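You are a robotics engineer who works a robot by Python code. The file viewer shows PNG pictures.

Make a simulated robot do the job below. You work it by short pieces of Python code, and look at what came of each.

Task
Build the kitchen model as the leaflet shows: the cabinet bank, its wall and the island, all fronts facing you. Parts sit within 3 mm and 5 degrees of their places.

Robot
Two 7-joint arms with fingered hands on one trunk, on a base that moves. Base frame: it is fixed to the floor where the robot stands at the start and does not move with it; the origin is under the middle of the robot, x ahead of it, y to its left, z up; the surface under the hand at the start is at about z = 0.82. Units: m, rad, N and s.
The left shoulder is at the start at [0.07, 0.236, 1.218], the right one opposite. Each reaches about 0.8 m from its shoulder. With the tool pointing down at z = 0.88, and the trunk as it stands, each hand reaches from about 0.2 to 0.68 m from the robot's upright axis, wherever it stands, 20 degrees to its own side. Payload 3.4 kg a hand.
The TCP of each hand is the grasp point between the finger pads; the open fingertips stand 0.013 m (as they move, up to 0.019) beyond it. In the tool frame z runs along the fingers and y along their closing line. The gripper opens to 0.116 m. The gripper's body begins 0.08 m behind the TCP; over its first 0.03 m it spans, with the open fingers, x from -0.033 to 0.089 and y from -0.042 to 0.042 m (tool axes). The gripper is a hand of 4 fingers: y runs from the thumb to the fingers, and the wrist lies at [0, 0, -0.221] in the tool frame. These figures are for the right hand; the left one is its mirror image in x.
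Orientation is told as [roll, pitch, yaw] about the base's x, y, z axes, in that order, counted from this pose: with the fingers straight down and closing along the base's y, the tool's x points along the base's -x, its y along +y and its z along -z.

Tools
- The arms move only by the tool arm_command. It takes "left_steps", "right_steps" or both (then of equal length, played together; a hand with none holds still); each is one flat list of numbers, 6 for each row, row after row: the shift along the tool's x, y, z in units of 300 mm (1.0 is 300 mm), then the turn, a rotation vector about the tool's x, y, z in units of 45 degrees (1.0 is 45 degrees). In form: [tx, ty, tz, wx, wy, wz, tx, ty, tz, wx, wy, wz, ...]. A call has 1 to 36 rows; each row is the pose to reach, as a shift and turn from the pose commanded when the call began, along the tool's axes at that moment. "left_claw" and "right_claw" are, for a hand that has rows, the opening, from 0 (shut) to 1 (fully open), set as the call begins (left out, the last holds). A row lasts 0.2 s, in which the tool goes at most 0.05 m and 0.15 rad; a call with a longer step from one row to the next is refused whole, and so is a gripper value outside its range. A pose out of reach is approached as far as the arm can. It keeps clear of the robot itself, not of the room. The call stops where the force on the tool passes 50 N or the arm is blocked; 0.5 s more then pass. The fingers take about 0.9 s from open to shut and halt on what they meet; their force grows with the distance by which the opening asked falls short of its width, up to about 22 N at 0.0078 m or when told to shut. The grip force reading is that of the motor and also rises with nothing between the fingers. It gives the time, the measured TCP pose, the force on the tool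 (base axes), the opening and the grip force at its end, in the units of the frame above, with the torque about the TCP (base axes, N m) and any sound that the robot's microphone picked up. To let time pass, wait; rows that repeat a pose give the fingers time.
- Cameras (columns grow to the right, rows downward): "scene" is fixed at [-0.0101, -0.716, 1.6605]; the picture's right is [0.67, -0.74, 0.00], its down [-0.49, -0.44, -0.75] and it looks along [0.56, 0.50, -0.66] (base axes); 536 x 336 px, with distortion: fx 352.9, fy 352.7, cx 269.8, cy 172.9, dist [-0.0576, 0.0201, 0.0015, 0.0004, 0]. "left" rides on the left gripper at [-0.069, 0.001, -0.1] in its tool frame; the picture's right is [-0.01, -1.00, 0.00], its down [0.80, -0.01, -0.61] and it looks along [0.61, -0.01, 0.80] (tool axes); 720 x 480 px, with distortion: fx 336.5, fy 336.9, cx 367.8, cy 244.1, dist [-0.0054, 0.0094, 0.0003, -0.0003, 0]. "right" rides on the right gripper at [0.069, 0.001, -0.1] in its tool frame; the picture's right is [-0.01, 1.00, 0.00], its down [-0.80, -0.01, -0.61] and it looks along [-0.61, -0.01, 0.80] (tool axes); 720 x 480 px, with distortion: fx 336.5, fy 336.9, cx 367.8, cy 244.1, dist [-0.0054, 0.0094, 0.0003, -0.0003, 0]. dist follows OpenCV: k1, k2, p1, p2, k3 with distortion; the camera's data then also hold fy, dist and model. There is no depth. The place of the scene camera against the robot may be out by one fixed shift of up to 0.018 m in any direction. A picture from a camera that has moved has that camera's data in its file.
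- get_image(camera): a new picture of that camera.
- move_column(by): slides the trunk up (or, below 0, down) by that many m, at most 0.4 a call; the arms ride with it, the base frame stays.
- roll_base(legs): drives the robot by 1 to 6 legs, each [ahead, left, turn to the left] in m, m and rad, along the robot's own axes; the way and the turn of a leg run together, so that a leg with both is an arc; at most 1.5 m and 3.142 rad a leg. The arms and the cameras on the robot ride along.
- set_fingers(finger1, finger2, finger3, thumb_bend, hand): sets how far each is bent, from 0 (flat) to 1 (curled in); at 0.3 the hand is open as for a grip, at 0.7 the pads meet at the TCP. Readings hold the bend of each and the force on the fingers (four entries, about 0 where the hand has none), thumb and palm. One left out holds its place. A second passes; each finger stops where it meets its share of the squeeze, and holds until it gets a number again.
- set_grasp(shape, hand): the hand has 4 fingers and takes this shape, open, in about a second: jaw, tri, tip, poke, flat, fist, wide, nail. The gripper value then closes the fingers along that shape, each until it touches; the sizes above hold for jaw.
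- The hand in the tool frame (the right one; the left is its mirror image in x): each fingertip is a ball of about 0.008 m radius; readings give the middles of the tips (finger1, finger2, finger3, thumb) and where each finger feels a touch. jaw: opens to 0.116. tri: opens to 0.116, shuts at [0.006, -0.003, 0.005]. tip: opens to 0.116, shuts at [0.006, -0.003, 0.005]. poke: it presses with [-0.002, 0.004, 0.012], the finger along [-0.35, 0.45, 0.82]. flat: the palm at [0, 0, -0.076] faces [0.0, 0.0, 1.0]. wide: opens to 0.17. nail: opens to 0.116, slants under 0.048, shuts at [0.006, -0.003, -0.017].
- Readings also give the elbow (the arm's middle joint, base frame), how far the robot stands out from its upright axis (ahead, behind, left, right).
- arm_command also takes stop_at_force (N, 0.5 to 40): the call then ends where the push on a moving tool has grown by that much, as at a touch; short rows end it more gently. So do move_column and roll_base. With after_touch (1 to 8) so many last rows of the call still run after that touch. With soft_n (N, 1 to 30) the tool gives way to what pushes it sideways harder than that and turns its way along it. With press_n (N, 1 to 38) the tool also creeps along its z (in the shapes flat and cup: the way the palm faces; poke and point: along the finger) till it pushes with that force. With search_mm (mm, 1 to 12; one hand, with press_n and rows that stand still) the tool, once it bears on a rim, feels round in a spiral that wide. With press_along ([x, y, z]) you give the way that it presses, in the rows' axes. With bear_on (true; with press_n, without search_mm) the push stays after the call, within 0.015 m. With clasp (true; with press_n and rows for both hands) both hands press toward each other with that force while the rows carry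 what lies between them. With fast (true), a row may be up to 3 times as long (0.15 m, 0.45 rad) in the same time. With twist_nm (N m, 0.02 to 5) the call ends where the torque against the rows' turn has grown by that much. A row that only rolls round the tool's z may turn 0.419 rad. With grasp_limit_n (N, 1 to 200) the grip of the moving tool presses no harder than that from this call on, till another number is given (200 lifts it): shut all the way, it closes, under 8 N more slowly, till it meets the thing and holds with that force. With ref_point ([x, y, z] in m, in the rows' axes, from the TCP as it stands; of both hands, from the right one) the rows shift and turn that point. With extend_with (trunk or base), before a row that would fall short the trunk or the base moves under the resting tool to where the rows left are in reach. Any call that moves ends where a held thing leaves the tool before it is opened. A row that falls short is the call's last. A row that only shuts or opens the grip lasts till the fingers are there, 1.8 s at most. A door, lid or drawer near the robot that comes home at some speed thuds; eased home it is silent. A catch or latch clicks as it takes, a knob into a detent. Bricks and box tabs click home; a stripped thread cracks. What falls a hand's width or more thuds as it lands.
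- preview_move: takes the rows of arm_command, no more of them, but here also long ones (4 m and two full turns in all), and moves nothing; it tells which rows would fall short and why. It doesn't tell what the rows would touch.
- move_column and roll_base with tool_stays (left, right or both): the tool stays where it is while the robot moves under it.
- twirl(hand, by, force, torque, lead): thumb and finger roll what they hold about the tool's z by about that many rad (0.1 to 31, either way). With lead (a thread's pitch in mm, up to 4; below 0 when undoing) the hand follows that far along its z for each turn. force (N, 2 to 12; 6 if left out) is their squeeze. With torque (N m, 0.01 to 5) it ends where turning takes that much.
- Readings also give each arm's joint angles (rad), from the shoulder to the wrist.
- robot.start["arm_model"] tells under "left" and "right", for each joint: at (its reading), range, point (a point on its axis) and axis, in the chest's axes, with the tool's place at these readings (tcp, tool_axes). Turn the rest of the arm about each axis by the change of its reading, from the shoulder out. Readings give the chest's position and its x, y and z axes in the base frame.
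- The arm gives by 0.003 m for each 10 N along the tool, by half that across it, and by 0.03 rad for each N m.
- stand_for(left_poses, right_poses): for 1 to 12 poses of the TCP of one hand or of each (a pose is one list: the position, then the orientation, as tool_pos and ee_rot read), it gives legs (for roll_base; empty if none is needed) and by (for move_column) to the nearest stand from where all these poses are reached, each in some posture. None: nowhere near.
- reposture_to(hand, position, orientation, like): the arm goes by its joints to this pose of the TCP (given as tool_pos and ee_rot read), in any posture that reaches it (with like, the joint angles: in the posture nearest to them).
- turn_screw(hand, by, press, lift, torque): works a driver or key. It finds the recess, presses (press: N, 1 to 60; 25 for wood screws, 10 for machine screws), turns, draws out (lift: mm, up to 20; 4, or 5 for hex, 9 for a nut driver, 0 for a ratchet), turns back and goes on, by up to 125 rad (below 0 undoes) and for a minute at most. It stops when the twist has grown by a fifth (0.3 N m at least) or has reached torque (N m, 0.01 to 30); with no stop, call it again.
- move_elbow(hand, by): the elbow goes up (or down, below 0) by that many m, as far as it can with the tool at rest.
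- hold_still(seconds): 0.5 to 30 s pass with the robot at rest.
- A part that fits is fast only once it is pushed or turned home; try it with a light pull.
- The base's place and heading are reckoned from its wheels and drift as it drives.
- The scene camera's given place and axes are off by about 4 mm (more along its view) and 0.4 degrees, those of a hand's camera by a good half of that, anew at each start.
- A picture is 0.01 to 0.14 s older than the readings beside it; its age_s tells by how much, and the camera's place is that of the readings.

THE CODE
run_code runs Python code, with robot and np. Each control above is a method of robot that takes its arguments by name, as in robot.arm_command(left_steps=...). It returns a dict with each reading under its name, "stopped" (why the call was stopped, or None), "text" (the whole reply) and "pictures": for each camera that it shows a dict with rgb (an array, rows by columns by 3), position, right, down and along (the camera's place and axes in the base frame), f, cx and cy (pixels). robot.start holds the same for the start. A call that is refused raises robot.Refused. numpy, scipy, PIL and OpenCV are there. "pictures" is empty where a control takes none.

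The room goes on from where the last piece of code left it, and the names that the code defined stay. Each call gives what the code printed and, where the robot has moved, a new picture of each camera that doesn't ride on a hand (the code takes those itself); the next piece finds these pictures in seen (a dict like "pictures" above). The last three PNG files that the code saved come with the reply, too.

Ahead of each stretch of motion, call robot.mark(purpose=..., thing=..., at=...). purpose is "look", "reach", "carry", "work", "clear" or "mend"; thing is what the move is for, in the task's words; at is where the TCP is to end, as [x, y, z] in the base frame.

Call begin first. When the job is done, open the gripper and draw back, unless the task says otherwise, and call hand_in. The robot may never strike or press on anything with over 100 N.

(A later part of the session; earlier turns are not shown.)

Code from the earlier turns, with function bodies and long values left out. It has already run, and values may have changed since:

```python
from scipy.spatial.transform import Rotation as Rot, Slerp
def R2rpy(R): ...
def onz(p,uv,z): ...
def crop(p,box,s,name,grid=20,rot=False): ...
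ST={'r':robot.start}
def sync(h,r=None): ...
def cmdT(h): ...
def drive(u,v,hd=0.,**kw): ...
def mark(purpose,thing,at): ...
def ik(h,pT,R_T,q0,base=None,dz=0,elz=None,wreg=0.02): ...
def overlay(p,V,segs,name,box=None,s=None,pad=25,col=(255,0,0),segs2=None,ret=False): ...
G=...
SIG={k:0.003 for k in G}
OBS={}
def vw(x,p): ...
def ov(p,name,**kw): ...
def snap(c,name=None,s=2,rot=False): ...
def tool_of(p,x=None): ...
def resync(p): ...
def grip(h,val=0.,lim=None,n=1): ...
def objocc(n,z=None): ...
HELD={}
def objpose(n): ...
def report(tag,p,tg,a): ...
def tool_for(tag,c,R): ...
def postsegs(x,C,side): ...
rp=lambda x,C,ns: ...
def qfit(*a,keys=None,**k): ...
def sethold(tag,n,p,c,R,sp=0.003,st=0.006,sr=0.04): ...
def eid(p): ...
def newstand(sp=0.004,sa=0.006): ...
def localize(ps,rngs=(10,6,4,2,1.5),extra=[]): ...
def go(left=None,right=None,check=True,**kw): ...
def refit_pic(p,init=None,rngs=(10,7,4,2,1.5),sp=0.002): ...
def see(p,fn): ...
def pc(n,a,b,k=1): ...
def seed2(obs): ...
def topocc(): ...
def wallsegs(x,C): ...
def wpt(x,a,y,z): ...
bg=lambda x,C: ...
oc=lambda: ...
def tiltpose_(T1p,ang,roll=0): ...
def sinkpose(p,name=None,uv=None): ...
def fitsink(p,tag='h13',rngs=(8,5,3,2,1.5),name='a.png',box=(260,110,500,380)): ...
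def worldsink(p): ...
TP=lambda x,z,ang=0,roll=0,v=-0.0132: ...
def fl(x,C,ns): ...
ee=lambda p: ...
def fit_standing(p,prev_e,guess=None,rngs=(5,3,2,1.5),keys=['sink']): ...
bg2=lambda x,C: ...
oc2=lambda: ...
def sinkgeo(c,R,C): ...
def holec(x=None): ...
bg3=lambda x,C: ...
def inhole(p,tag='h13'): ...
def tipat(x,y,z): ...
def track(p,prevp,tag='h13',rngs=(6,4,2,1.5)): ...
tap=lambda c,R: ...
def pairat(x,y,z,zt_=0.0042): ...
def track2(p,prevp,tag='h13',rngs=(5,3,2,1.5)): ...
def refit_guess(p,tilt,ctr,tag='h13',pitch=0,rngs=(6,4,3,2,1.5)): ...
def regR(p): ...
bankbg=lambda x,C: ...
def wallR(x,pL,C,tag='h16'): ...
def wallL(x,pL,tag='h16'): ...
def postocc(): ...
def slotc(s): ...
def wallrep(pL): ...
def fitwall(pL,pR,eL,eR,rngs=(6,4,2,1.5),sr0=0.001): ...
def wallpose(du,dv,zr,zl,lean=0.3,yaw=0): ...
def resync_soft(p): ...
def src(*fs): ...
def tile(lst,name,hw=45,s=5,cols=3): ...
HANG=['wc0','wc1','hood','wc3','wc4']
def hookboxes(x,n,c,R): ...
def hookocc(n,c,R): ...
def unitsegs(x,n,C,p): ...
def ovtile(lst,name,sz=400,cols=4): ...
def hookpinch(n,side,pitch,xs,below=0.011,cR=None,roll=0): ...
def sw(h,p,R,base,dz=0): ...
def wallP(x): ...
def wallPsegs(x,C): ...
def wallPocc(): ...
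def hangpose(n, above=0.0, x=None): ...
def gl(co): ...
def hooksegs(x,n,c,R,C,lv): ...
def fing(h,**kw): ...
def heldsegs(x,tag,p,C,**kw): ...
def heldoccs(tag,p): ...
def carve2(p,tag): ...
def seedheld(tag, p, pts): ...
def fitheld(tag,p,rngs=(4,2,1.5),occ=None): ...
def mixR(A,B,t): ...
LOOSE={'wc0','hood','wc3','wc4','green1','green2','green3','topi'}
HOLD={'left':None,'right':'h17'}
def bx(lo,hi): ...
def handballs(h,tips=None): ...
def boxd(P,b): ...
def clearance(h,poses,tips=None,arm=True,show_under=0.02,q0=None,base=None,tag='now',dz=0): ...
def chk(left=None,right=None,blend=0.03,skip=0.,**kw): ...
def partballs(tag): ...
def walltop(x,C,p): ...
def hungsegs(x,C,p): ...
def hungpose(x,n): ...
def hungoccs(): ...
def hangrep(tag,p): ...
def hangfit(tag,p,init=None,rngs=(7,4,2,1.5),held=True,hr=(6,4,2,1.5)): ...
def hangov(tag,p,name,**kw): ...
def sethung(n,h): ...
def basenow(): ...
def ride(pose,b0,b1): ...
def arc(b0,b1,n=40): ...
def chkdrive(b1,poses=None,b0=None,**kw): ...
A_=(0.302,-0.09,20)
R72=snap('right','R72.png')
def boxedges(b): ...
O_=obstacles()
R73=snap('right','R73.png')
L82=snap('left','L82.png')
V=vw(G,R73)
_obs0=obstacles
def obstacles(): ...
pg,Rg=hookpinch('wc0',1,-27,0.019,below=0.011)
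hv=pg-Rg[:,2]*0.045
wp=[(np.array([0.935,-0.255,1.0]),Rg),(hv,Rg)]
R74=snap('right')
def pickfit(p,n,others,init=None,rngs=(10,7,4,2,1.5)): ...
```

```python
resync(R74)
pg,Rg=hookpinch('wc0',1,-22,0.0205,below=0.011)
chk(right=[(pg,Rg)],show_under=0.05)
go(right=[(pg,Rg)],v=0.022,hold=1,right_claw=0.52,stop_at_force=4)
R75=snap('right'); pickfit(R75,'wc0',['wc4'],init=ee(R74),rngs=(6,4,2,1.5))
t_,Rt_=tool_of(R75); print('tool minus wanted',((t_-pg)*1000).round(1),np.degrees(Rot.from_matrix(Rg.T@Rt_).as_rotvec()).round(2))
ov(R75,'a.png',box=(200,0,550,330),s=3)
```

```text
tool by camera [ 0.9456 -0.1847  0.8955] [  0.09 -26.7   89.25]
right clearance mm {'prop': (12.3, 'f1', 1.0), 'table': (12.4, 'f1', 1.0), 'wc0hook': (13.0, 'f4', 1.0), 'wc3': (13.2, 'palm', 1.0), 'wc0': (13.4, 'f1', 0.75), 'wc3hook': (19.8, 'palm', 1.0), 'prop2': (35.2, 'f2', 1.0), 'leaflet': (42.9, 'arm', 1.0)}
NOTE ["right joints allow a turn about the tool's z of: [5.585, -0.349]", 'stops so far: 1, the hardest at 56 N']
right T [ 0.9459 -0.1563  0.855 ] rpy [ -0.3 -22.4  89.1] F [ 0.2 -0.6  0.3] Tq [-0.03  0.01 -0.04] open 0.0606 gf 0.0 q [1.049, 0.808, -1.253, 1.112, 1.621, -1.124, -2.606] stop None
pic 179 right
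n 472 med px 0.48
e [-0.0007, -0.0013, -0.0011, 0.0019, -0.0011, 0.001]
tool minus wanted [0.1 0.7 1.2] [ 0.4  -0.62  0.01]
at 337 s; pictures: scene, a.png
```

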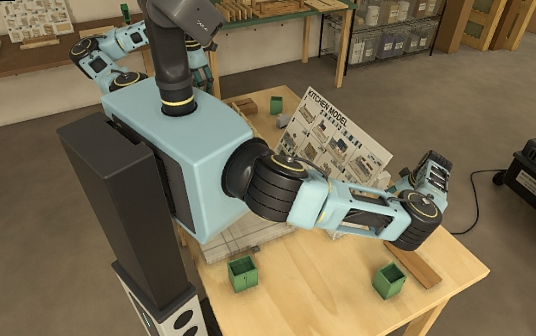

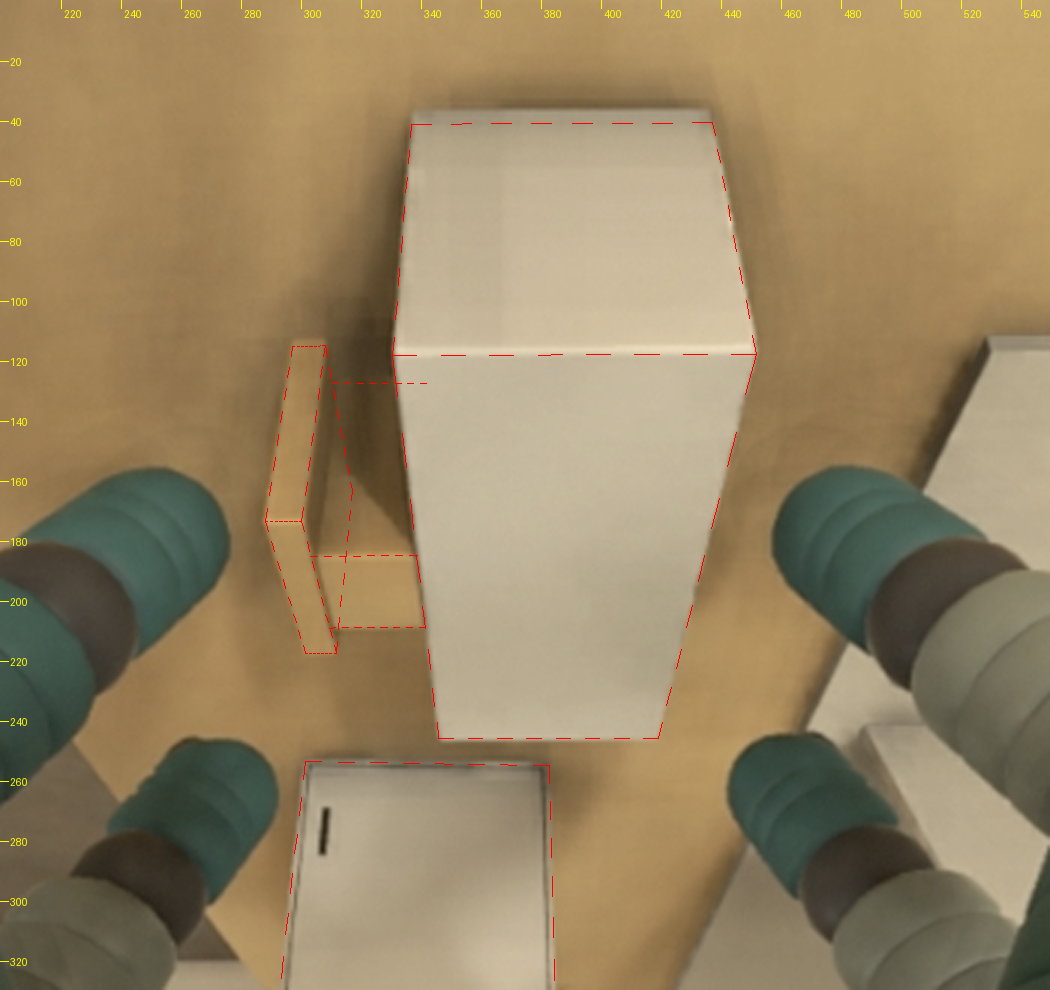

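```python
G['wc0_h']=0.034; G['wc0_w']=0.0605
for k in ('wc0_h','wc0_w'): SIG[k]=0.002
pp=[R73,R74,R75]
qfit([p_['id'] for p_ in pp],free=['wc0_','wc4_']+[eid(p_) for p_ in pp],rngs=(3,2,1.5),keys=['wc0','wc4'])
t_,Rt_=tool_of(R75); pg,Rg=hookpinch('wc0',1,-22,0.0205,below=0.011); print('tool minus wanted',((t_-pg)*1000).round(1))
grip('right',0.31,16)
R76=snap('right'); see(R76,lambda x,C:[])
for i in range(6): G[eid(R76)+str(i)]=ee(R75)[i]
sethold('h18','wc0',R76,*objpose('wc0')); fitheld('h18',R76,rngs=(8,5,3,2,1.5)); report('h18',R76,objpose('wc0')[0],G['wc0_a'])
ov(R76,'a.png',box=(200,0,550,330),s=3)
```

```text
n 1153 med px 0.27 wc0_u=0.9393(0.4) wc0_v=-0.1760(0.4) wc0_a=-0.94deg(0.08) wc0_w=0.0597(0.1) wc0_d=0.0279(0.1) wc0_h=0.0327(0.1) wc4_u=0.9638(0.4) wc4_v=-0.0641(0.5) wc4_a=87.20deg(0.37) wc4_w=0.0488(0.2) wc4_d=0.0302(0.4) wc4_h=0.0591(0.1)
tool minus wanted [0.1 1.7 0.1]
right T [ 0.9458 -0.1564  0.8549] rpy [ -0.4 -22.4  89.2] F [1.2 0.5 0.5] Tq [-0.03  0.03  0.03] open 0.0369 gf 2.4 q [1.047, 0.808, -1.253, 1.114, 1.621, -1.124, -2.606] stop None
tips [[0.0185, 0.0268, 0.0035], [-0.0191, 0.0196, 0.0029], [-0.0195, -0.0186, 0.003], [0.0201, -0.0274, 0.0041]] ff [3.0, 0.1, 0.0, 0.1, 3.2, 0.0]
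['right_touch: [[0.0186, 0.0208, 0.0034], -, -, [0.0192, -0.0208, 0.0037]]']
pic 180 right
n 179 med px 0.26 h18_p0=0.0315(0.0) h18_r0=-0.0132(1.4) h18_p1=0.0086(0.1) h18_r1=0.0188(3.3) h18_p2=0.0219(0.1) h18_r2=0.0170(2.3)
edge res [-1.0, -0.3, 0.7, -0.3, -0.6, 0.2, 1.0, -0.0, 0.9, None, -0.5, -0.8, -0.6, -1.6, -0.7, 0.1, 0.0, None, -1.4]
tips in part [[-18.6, 5.1, 21.5], [-11.1, 39.2, 37.1], [27.0, 38.9, 38.1], [35.6, 2.8, 21.7]]
part bottom [ 0.9378 -0.1776  0.8217] minus target [-1.5 -1.6  0.8] rot [-0.75  1.08  0.97]
at 339 s; pictures: scene, a.png
```

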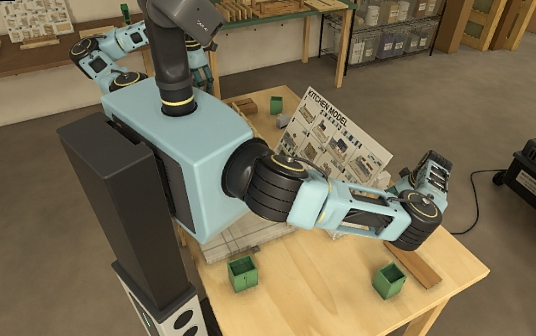

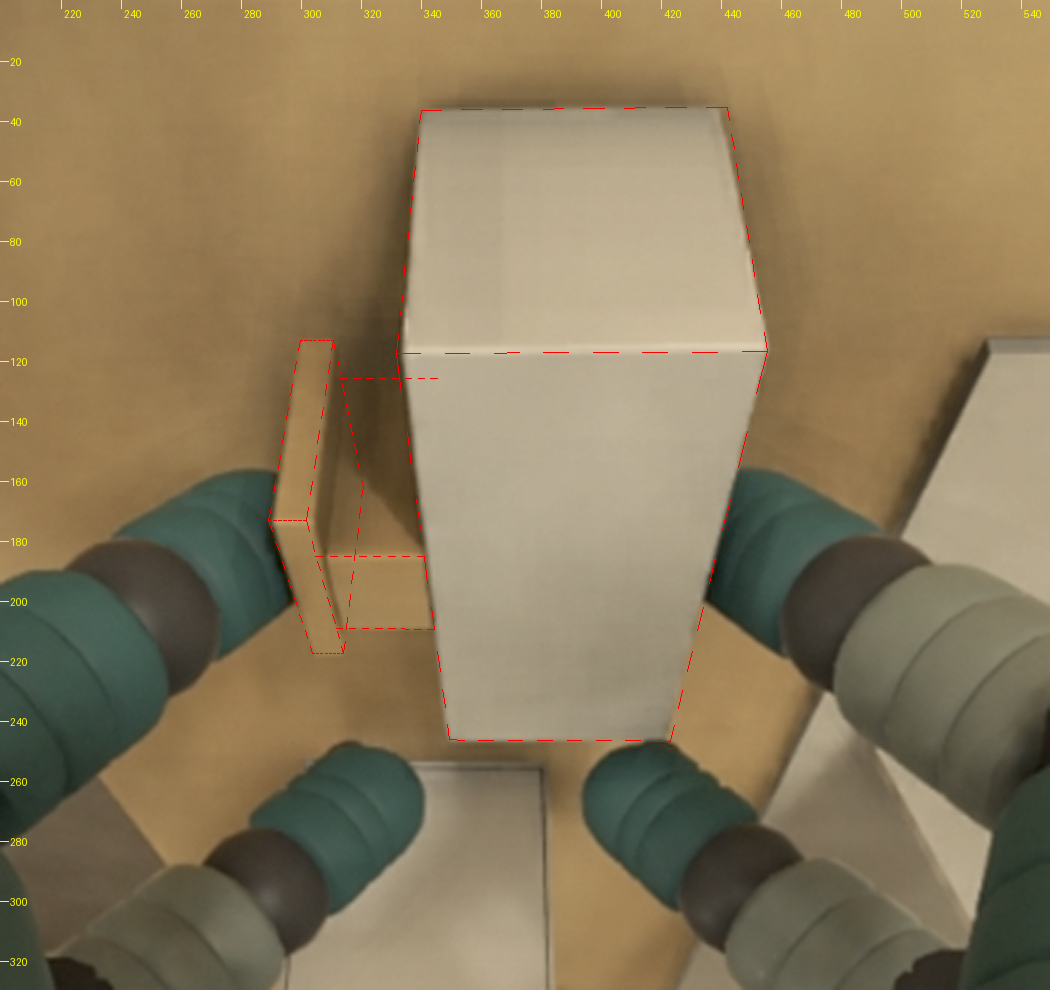

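```python
b=ST['r']['right_bend']; print(b)
fing('right',finger1=b[0]+0.03,thumb_bend=b[3]+0.015,finger2=0.5,finger3=0.5)
R77=snap('right'); see(R77,lambda x,C:[])
for i in range(6): G[eid(R77)+str(i)]=ee(R75)[i]
fitheld('h18',R77,rngs=(8,5,3,2,1.5)); report('h18',R77,objpose('wc0')[0],G['wc0_a'])
ov(R77,'a.png',box=(200,0,550,330),s=3)
```

```text
[0.57, 0.63, 0.63, 0.56]
right T [ 0.9458 -0.1565  0.8552] rpy [ -0.4 -22.4  89.2] F [ 0.7 -0.3  1.1] Tq [ 0.01  0.01 -0.04] open 0.0385 gf 5.8 q [1.049, 0.808, -1.253, 1.114, 1.621, -1.124, -2.604] stop None
bend [0.57, 0.51, 0.5, 0.58] tips [[0.0183, 0.0264, 0.0058], [-0.0189, 0.0361, 0.0052], [-0.0192, -0.0373, 0.0052], [0.0177, -0.0267, 0.0054]] ff [5.8, 0.1, 0.0, 0.1, 5.6, 0.1]
pic 181 right
n 206 med px 0.3 h18_p0=0.0305(0.2) h18_r0=-0.0095(4.0) h18_p1=0.0079(0.1) h18_r1=0.0044(3.5) h18_p2=0.0236(0.1) h18_r2=0.0241(1.9)
edge res [0.1, -0.8, -0.0, -0.0, 0.5, 1.9, 0.1, -0.3, 0.5, 0.6, 0.5, -0.9, 0.2, -1.8, 0.1, 1.8, 0.3, None, -0.9]
tips in part [[-18.6, 4.8, 21.0], [-27.6, 39.0, 36.0], [45.8, 37.4, 36.8], [34.5, 3.8, 22.1]]
part bottom [ 0.9387 -0.1762  0.8208] minus target [-0.6 -0.1 -0.1] rot [-0.59  0.27  1.36]
at 340 s; pictures: scene, a.png
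```

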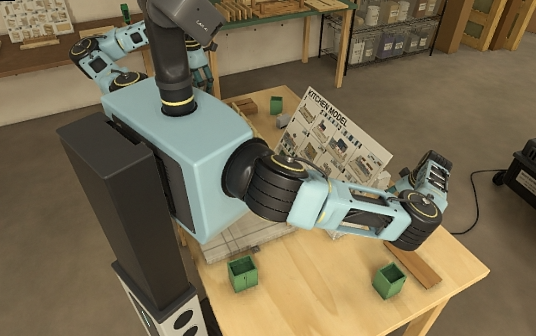

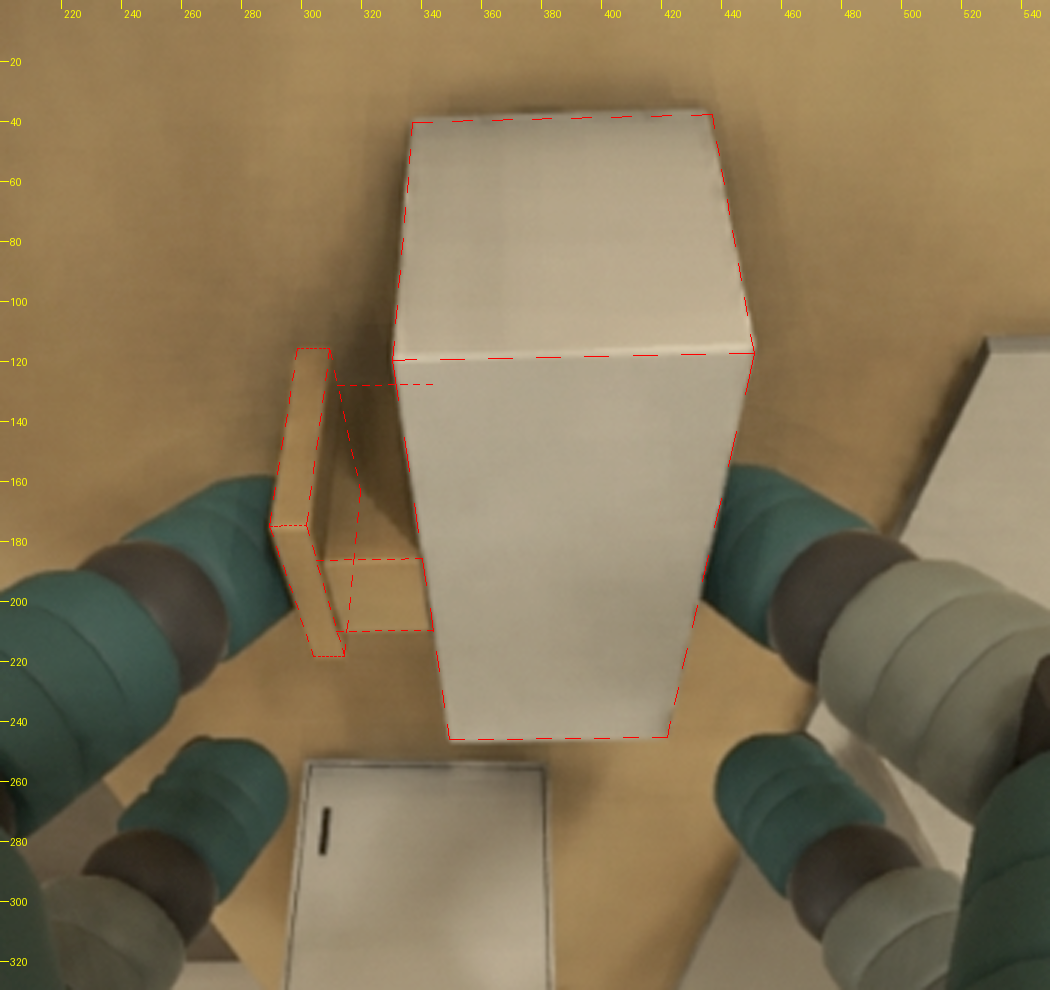

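```python
HOLD['right']='h18'; LOOSE.discard('wc0'); resync(R77)
H_=(0.24,0.20,0)
cH,RH=hangpose('wc0',0.014); pT,RTg=tool_for('h18',cH+[-0.008,0,0],RH); print(pT,np.degrees(R2rpy(RTg)))
after=(np.array([0.585,0.20,1.125]),RTg); before=ride(after,H_,basenow()); print(before[0],np.degrees(R2rpy(before[1])))
p_,Rq=cmdT('right')
wp=[(p_+[0,-0.005,0.05],Rq),(np.array([0.92,-0.26,1.0]),Rq),(np.array([0.76,-0.27,1.11]),Rq),before]
o=chk(right=wp,blend=0.05,show_under=0.04,skip=0.02); chkdrive(H_,{'right':before})
print(ik('right',*before,np.array(ST['r']['right_joint angles'])))
```

```text
tool by camera [ 0.9468 -0.1571  0.8543] [ -0.38 -22.4   89.07]
[0.5936 0.3034 1.069 ] [ -0.5105 -22.9933  88.6275]
[0.6284 0.028  1.125 ] [ -0.5105 -22.9933 108.9889]
right clearance mm {'table': (17.4, 'part', 0.0), 'wc3': (21.0, 'part', 0.09), 'wc3hook': (35.5, 'palm', 0.0), 'prop': (37.0, 'part', 0.0), 'prop2': (38.4, 'f2', 0.0)}
left clearance mm {}
right clearance mm {}
(array([ 1.526,  0.624, -1.191,  2.162,  1.731, -1.481, -1.561]), 0.0, 0.0, array([ 0.724, -0.335,  1.231]))
at 340 s; pictures: none, as the robot has not moved
```

```python
mark('carry','short two-door wall cabinet',tool_for('h18',*hangpose('wc0',-0.025))[0])
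go(right=wp,v=0.045,w=0.13,blend=0.05)
print(ST['r']['right_finger forces'])
drive(*H_); newstand(0.008,0.012)
R78=snap('right','R78.png'); L83=snap('left','L83.png')
```

```text
NOTE ["right joints allow a turn about the tool's z of: [4.538, -1.396]", 'stops so far: 1, the hardest at 56 N']
right T [0.6287 0.0284 1.1243] rpy [ -0.3 -22.7 109. ] F [-0.2  0.2 -0.2] Tq [ 0.02  0.01 -0.01] open 0.0382 gf 5.2 q [1.494, 0.602, -1.154, 2.152, 1.716, -1.518, -1.557] stop None
[5.1, 0.1, 0.1, 0.0, 5.1, 0.1]
base (array([0.2407, 0.1948]), -0.004626291157102336) None
pic 182 right
pic 183 left
at 347 s; pictures: scene, R78.png, L83.png
```

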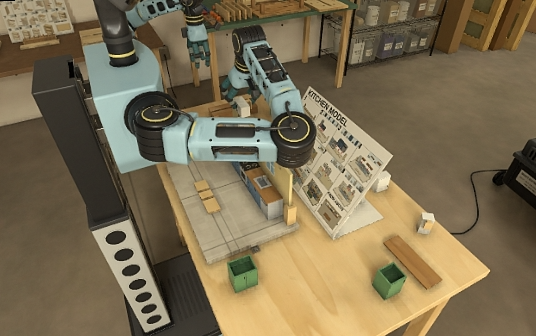

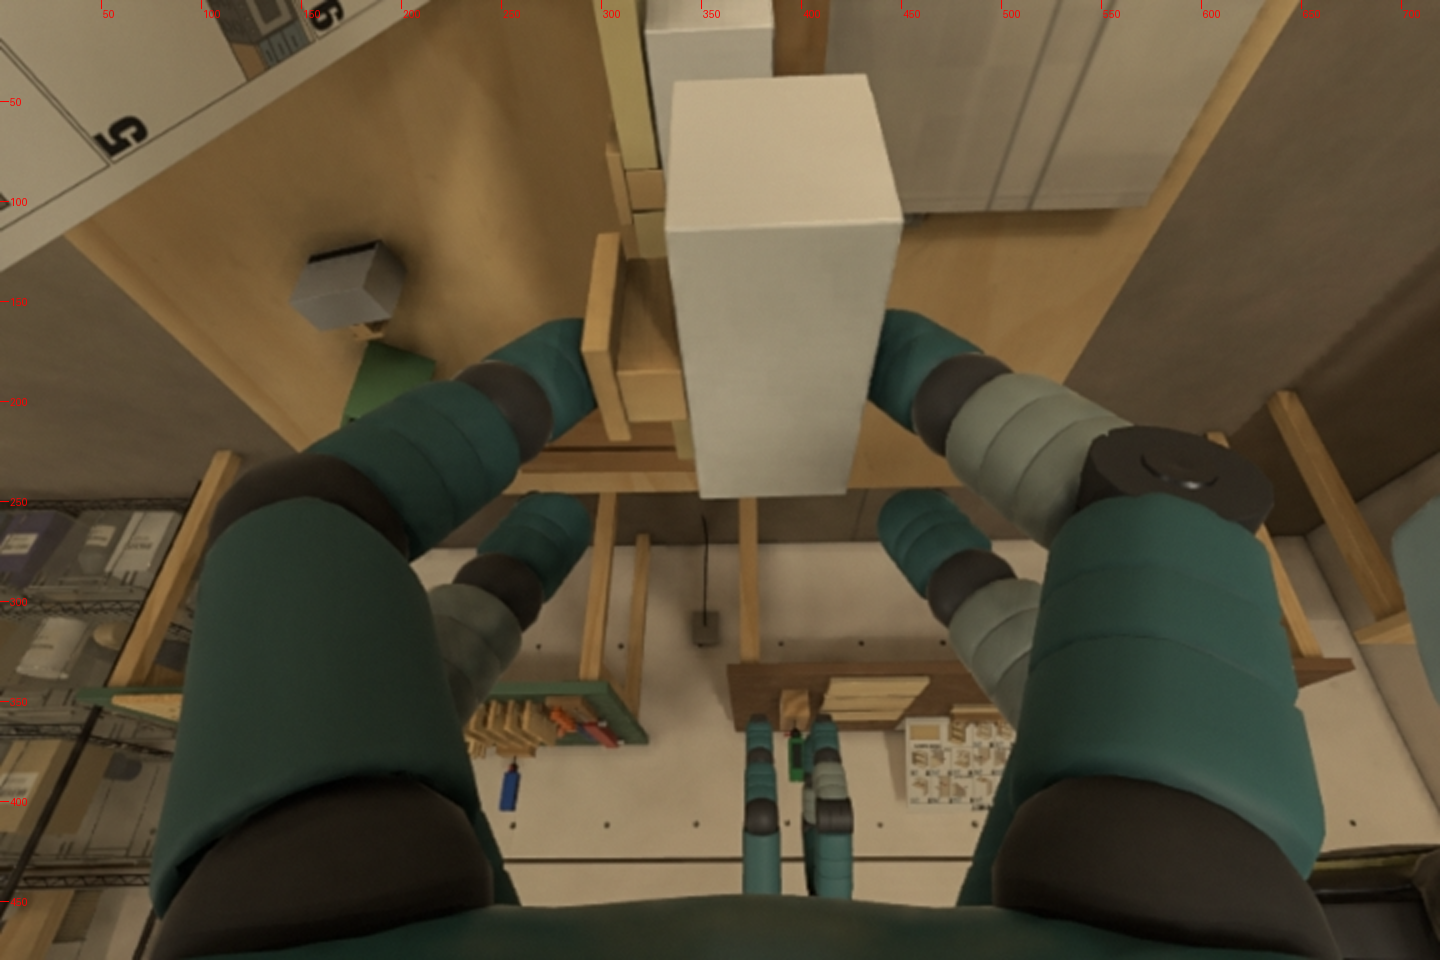

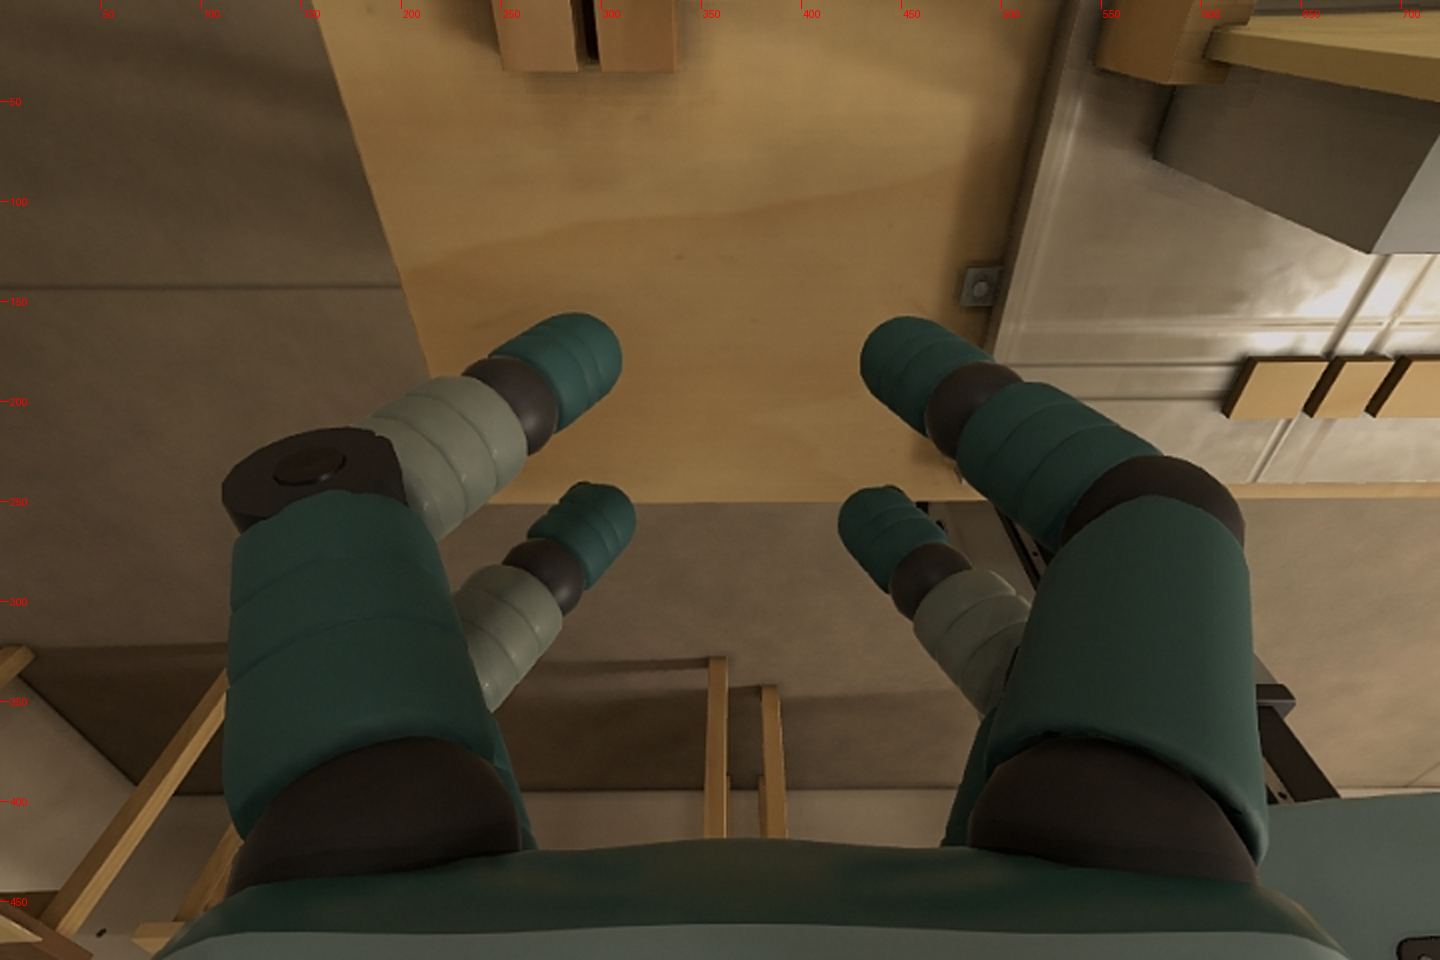

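```python
see(R78,lambda x,C:[]); fitheld('h18',R78,rngs=(6,4,2,1.5))
OBS[R78['id']]=(R78,lambda x,C:unitsegs(x,'hood',C,R78)+hungsegs(x,C,R78)+walltop(x,C,R78)); R78['occ']=lambda:heldoccs('h18',R78)+hungoccs()+[objocc('hood')]
see(L83,lambda x,C:bankbg(x,C)); L83['occ']=lambda:oc2()+hungoccs()+[wallPocc()]
seed2([(L83,pc('fridge',-1,1)[None],(685,126)),(L83,pc('fridge',-1,1,0)[None],(576,79)),(R78,(hungpose(G,'wc1')[0]+[G['wc1_d']/2,-G['wc1_w']/2,G['wc1_h']])[None],(323,17))])
localize([L83,R78],rngs=(6,4,2,1.5))
ov(R78,'a.png',box=(130,0,480,260),s=3); ov(L83,'b.png',box=(500,0,720,260),s=3)
```

```text
n 260 med px 0.21 h18_p0=0.0297(0.1) h18_r0=0.0287(2.3) h18_p1=0.0074(0.1) h18_r1=-0.0187(2.4) h18_p2=0.0243(0.1) h18_r2=0.0213(1.6)
edge res [-0.2, -0.8, -0.1, -0.0, 0.0, 1.6, 0.1, -0.1, 0.7, 0.7, 0.3, -0.5, 0.1, -1.4, 0.1, 1.4, 0.8, None, -1.0]
tips in part [[-18.7, 4.2, 21.4], [-27.4, 39.3, 35.4], [46.0, 37.9, 34.7], [35.1, 4.3, 22.2]]
[ 0.0018  0.0237 -0.4114] [-2.2 -0.1 -1.1 -0.7 -0.7 -1.7]
n 478 med px 0.19
stand 10 tool shift mm [0.7 5.4 0. ] dheading deg -0.46
at 347 s; pictures: a.png, b.png
```

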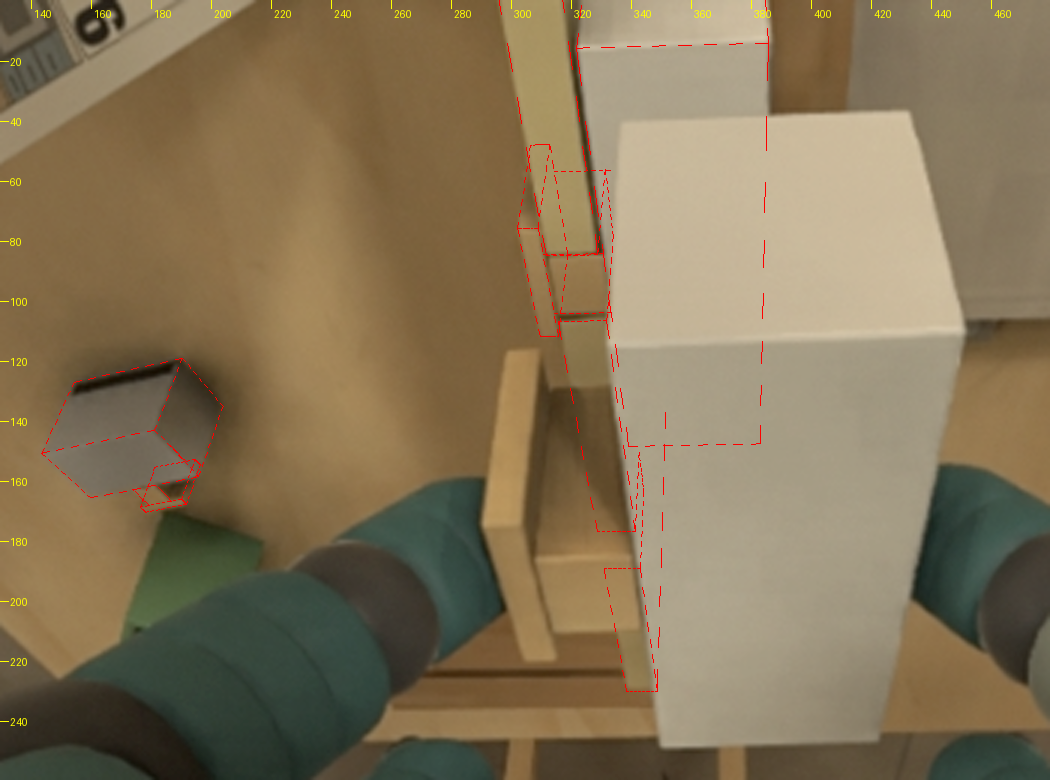

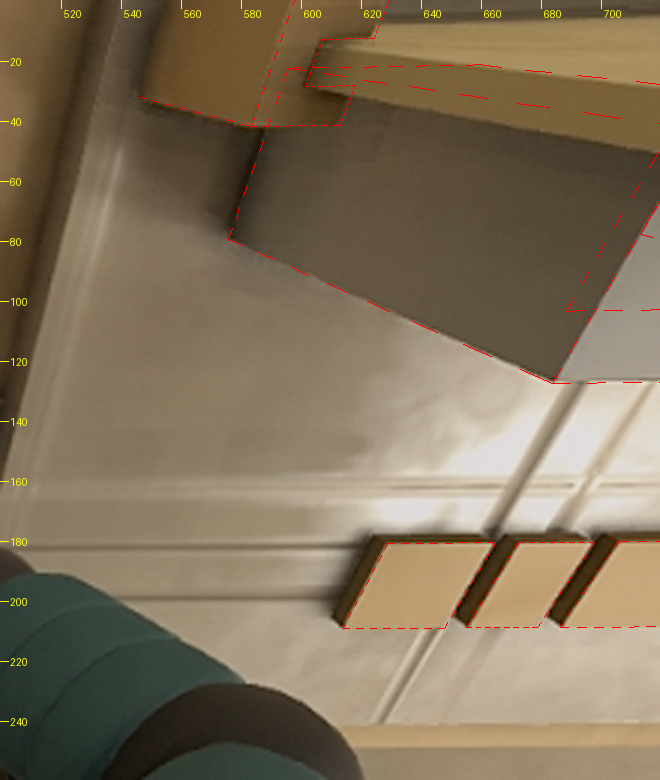

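```python
resync(R78); sync('left')
wr=[tool_for('h18',*hangpose('wc0',0.05)),tool_for('h18',*hangpose('wc0',0.012))]
ph,Rh=hookpinch('hood',-1,0,0.019,below=0.012); print(ph,np.degrees(R2rpy(Rh)))
wl=[(np.array([0.78,0.43,1.02]),Rh),(ph+[0,0,0.05],Rh)]
o=chk(left=wl,right=wr,show_under=0.04)
assert min(v[0] for h in o for v in o[h].values())>4
go(left=wl,right=wr,v=0.04,blend=0.03,hold=1,left_claw=0.55)
R79=snap('right'); L84=snap('left','L84.png')
hangfit('h18',R79,init=ee(R78),hr=(4,2,1.5)); hangov('h18',R79,'a.png',box=(260,0,560,300),s=3)
```

```text
tool by camera [0.5896 0.2003 1.1245] [ -0.18 -22.76  88.7 ]
[0.8679 0.4247 0.8571] [ 0.    0.   11.99]
left clearance mm {'green3': (22.0, 'f1', 1.0), 'hoodhook': (29.1, 'f2', 1.0), 'hood': (29.9, 'f4', 1.0)}
right clearance mm {'wall': (4.2, 'part', 1.0), 'wc1': (5.7, 'part', 1.0), 'wc1hook': (32.2, 'part', 1.0)}
!! off by left 0.0041
NOTE ["left joints allow a turn about the tool's z of: [1.92, -4.014]", "right joints allow a turn about the tool's z of: [4.538, -1.396]", 'stops so far: 1, the hardest at 56 N']
left T [0.8658 0.4213 0.908 ] rpy [ 0.3  0.  11.8] F [0.  0.2 0.4] Tq [ 0.04  0.04 -0.01] open 0.0631 gf 0.0 q [1.368, 0.353, -1.499, 0.721, -1.702, 1.428, -0.993] stop None
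right T [0.5996 0.303  1.0657] rpy [  0.8 -21.1  88.5] F [-0.2  0.6 -0.3] Tq [0.   0.   0.04] open 0.0382 gf 4.6 q [1.463, 0.239, -1.34, 1.878, 1.513, -1.429, -1.497] stop None
pic 184 right
pic 185 left
n 321 med px 0.18 h18_p0=0.0297(0.1) h18_r0=0.0327(1.4) h18_p1=0.0074(0.1) h18_r1=-0.0202(2.2) h18_p2=0.0241(0.1) h18_r2=0.0234(1.5)
edge res [-0.0, -0.3, 0.2, -0.1, 0.1, 1.7, 0.0, 0.4, -1.1, 1.0, 0.1, -0.0, -0.0, -0.7, -0.1, 1.1, 1.1, None, -1.1]
tips in part [[-18.7, 4.3, 21.2], [-27.3, 39.6, 35.1], [46.1, 38.0, 34.2], [35.1, 4.4, 21.9]]
n 75 med px 0.16 wP_u=0.6118(0.9) wP_l=-0.0070(5.1)
e [ 0.0003 -0.0005 -0.0009 -0.0006  0.001  -0.0011]
neck underside rel notch mouth mm [ 0.5 -1.2 12.3] rot [0.51 0.42 0.19] wall lean -0.4
at 351 s; pictures: scene, L84.png, a.png
```

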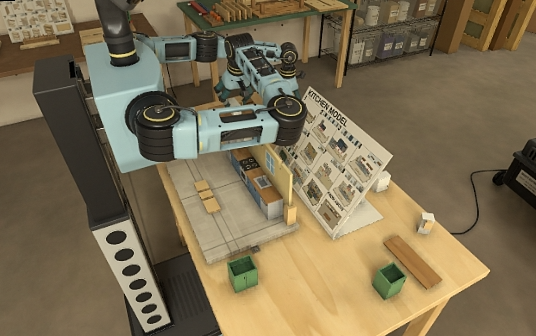

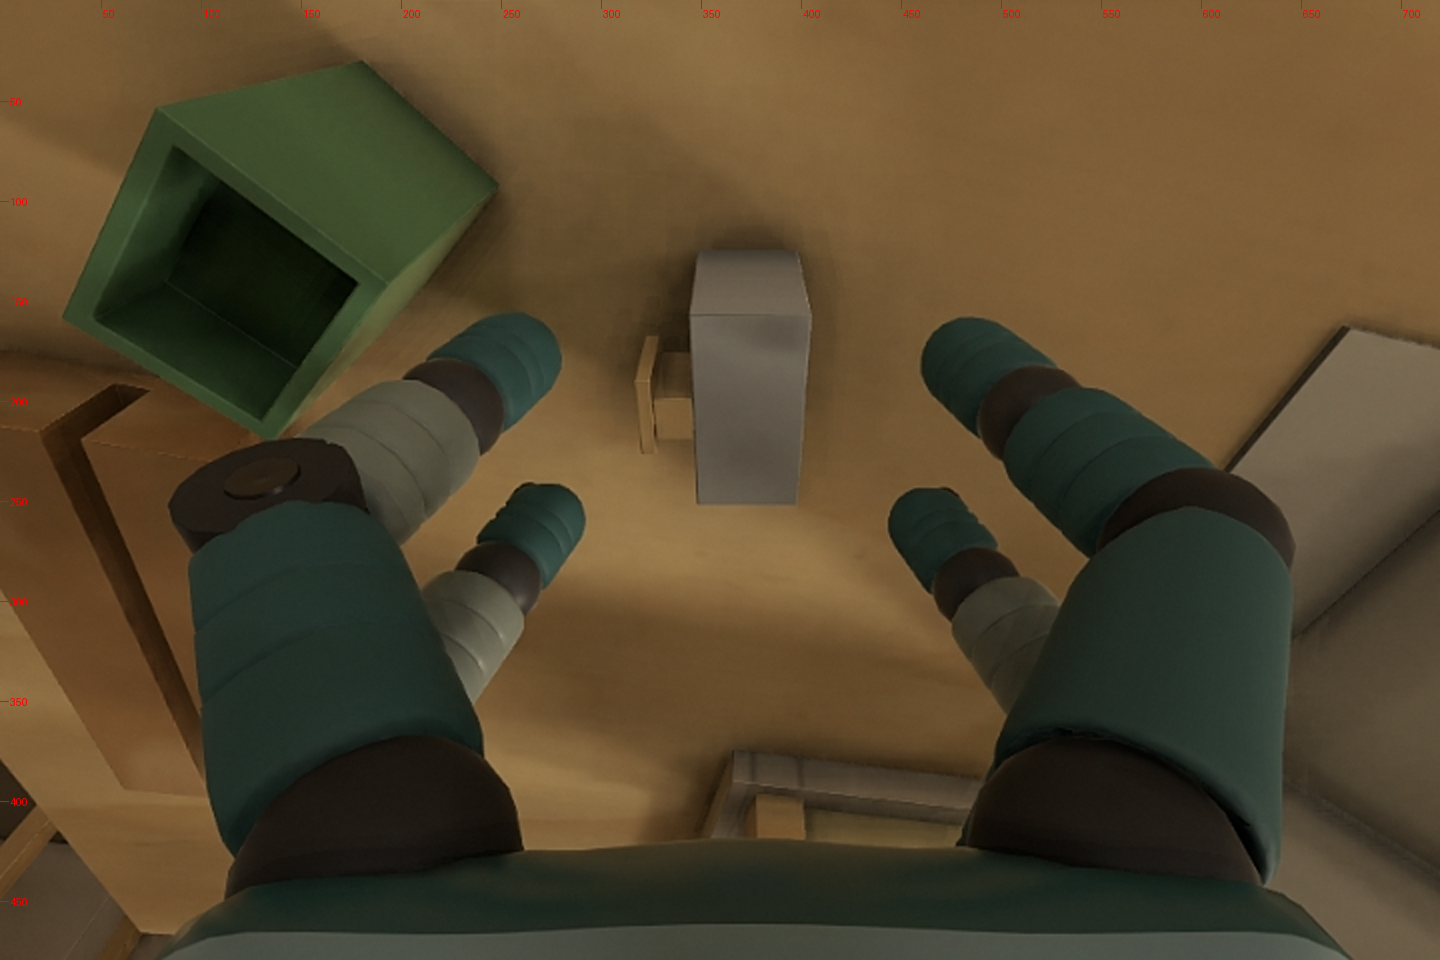

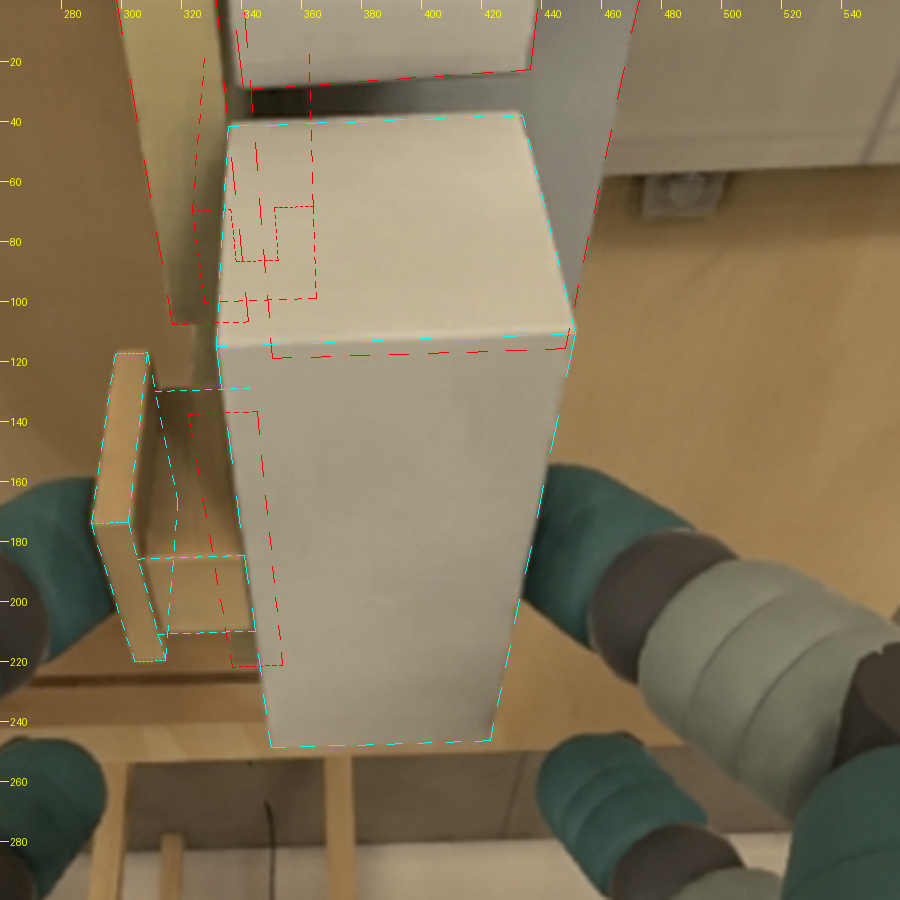

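```python
resync(R79)
def hp(tag,above,du=0,dv=0):
    c,R=hangpose(HELD[tag][0],above); return tool_for(tag,c+[du,dv,0],R)
wr=[hp('h18',0.011,-0.0015,0.0008),hp('h18',0.0055,-0.0015,0.0008),hp('h18',0.003)]
chk(right=wr,blend=0.002)
go(right=wr,v=0.004,w=0.04,blend=0.002,hold=1,stop_at_force=2.5)
R80=snap('right'); hangfit('h18',R80,init=ee(R79),hr=(4,2,1.5))
hangov('h18',R80,'a.png',box=(260,0,560,300),s=3)
crop(R80,(280,90,380,230),8,'b.png',grid=10)
```

```text
tool by camera [0.6001 0.3025 1.0666] [  0.86 -21.06  88.36]
right clearance mm {'wall': (0.8, 'part', 1.0), 'wc1': (2.1, 'part', 1.0)}
NOTE ["right joints allow a turn about the tool's z of: [4.712, -1.396]", 'stops so far: 1, the hardest at 56 N']
right T [0.6003 0.3043 1.0565] rpy [  0.2 -20.3  88.3] F [ 0.5  0.1 -0.4] Tq [-0.    0.01 -0.05] open 0.0382 gf 5.1 q [1.457, 0.229, -1.361, 1.876, 1.487, -1.424, -1.482] stop None
pic 186 right
n 307 med px 0.17 h18_p0=0.0296(0.1) h18_r0=0.0353(1.4) h18_p1=0.0074(0.1) h18_r1=-0.0183(2.2) h18_p2=0.0241(0.1) h18_r2=0.0231(1.4)
edge res [-0.0, -0.1, 0.1, -0.1, 0.1, 2.2, -0.0, 0.3, -1.0, 1.1, 0.1, 0.0, -0.1, -0.6, -0.0, 0.7, 1.1, None, -1.0]
tips in part [[-18.7, 4.3, 21.2], [-27.3, 39.5, 35.0], [46.1, 38.0, 34.2], [35.1, 4.3, 21.9]]
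n 101 med px 0.16 wP_u=0.6118(0.9) wP_l=-0.0054(4.9)
e [ 0.0006 -0.0002 -0.0018 -0.0005  0.0036 -0.0028]
neck underside rel notch mouth mm [ 0.3 -0.4  4.8] rot [-0.14 -0.13 -0.44] wall lean -0.31
at 352 s; pictures: scene, a.png, b.png
```

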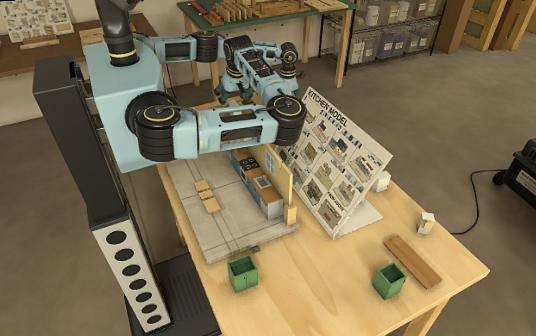

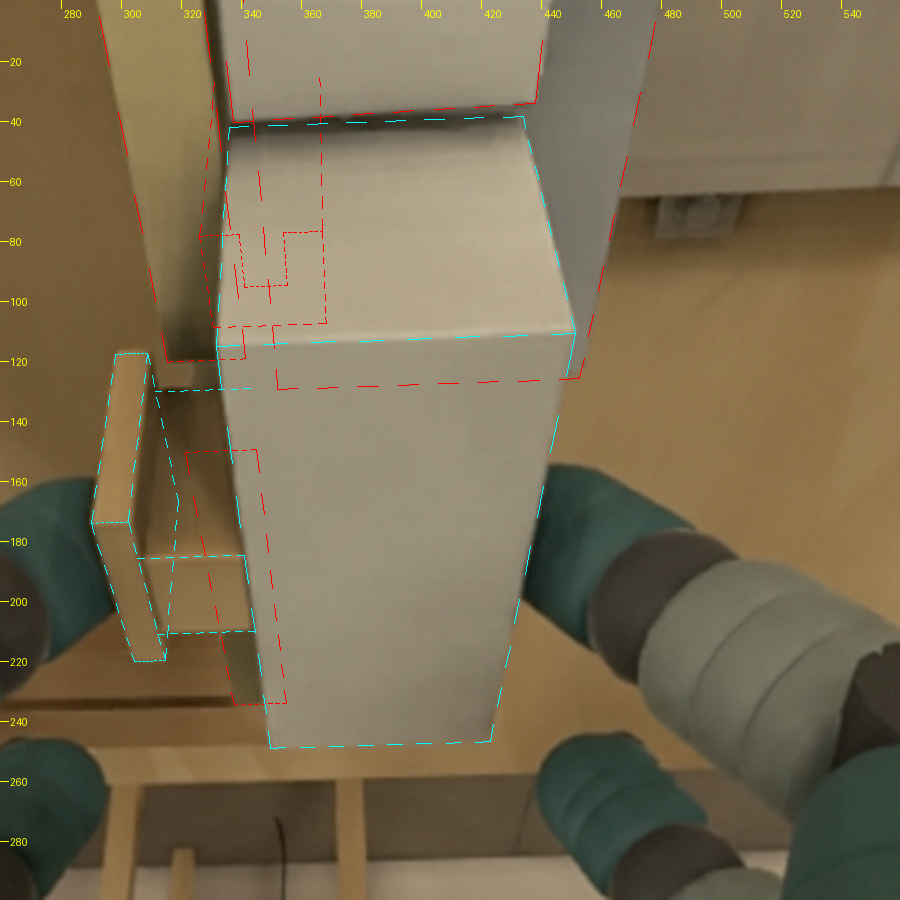

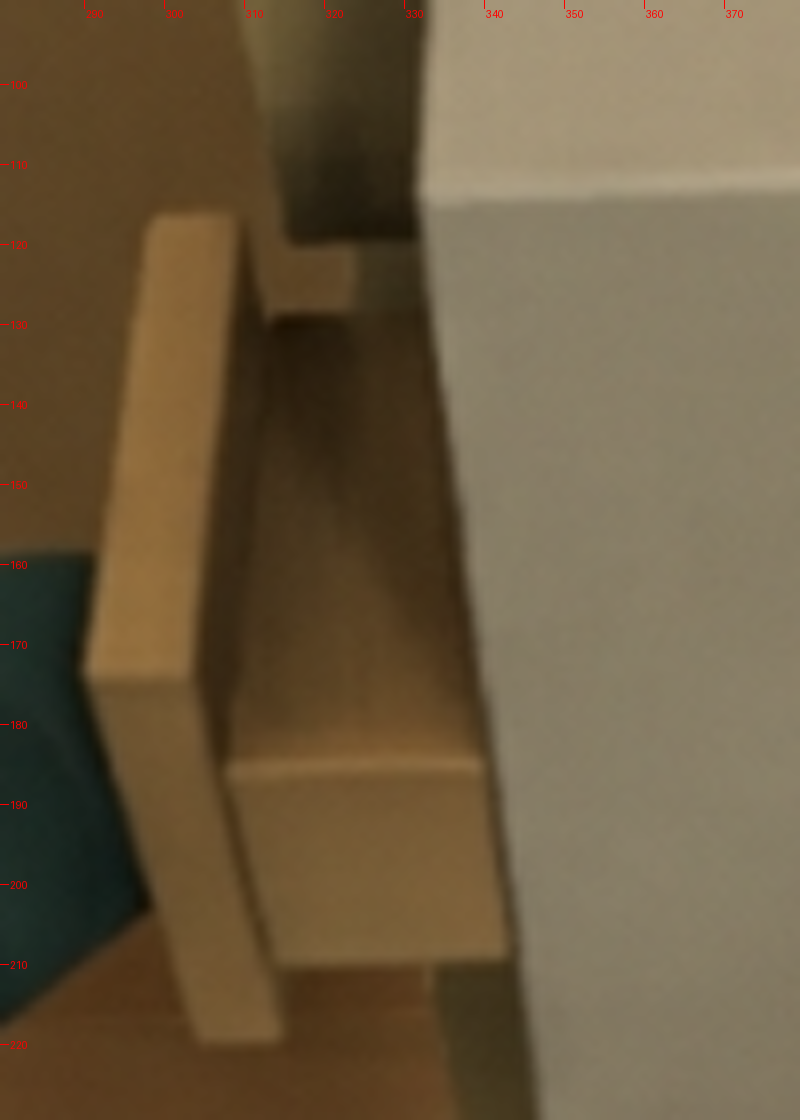

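```python
pc_,Rc_=cmdT('right')
go(right=[(pc_+[-0.0002,-0.0006,-0.0015],Rc_),(pc_+[-0.0002,-0.0006,-0.033],Rc_)],v=0.003,blend=0,stop_at_force=2.0)
R81=snap('right'); hangfit('h18',R81,init=ee(R79),hr=(6,4,2,1.5))
hangov('h18',R81,'a.png',box=(260,0,560,300),s=3)
crop(R81,(280,90,380,230),8,'b.png',grid=10)
```

```text
STOPPED stopped in row 4 (right hand): the force on the tool changed by as much as was asked; the commanded pose now lies on the row's line, as far along as the tool got
NOTE ["right joints allow a turn about the tool's z of: [4.538, -1.396]", 'stops so far: 1, the hardest at 56 N', "stopped in row 4 (right hand): the force on the tool changed by as much as was asked; the commanded pose now lies on the row's line, as far along as the tool got"]
right T [0.601  0.3038 1.0511] rpy [  0.2 -20.3  88.3] F [-0.3 -0.  -0.7] Tq [ 0.   -0.01  0.03] open 0.0383 gf 5.8 q [1.447, 0.232, -1.368, 1.878, 1.477, -1.419, -1.485] stop stopped in row 4 (right hand): the force on the tool changed by as much as was asked; the commanded pose now lies on the row's line, as far along as the tool got
pic 187 right
n 216 med px 0.18 h18_p0=0.0297(0.1) h18_r0=0.0048(1.7) h18_p1=0.0068(0.1) h18_r1=-0.0447(2.7) h18_p2=0.0234(0.1) h18_r2=0.0337(1.5)
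edge res [-0.1, -0.1, 0.2, -0.0, 0.1, -2.3, -0.1, 0.1, 0.8, 1.0, -0.1, -0.3, -0.2, -1.2, 0.0, 0.3, 1.2, None, -1.1]
tips in part [[-18.6, 4.2, 21.2], [-26.5, 39.1, 36.3], [46.8, 36.8, 33.6], [35.1, 3.7, 20.6]]
n 110 med px 0.12 wP_u=0.6120(0.9) wP_l=0.0004(4.9)
e [ 0.0003  0.0007 -0.0009 -0.0002  0.0033 -0.0023]
neck underside rel notch mouth mm [ 0.1 -1.3  1.1] rot [-1.89 -1.9   0.24] wall lean 0.03
at 354 s; pictures: scene, a.png, b.png
```

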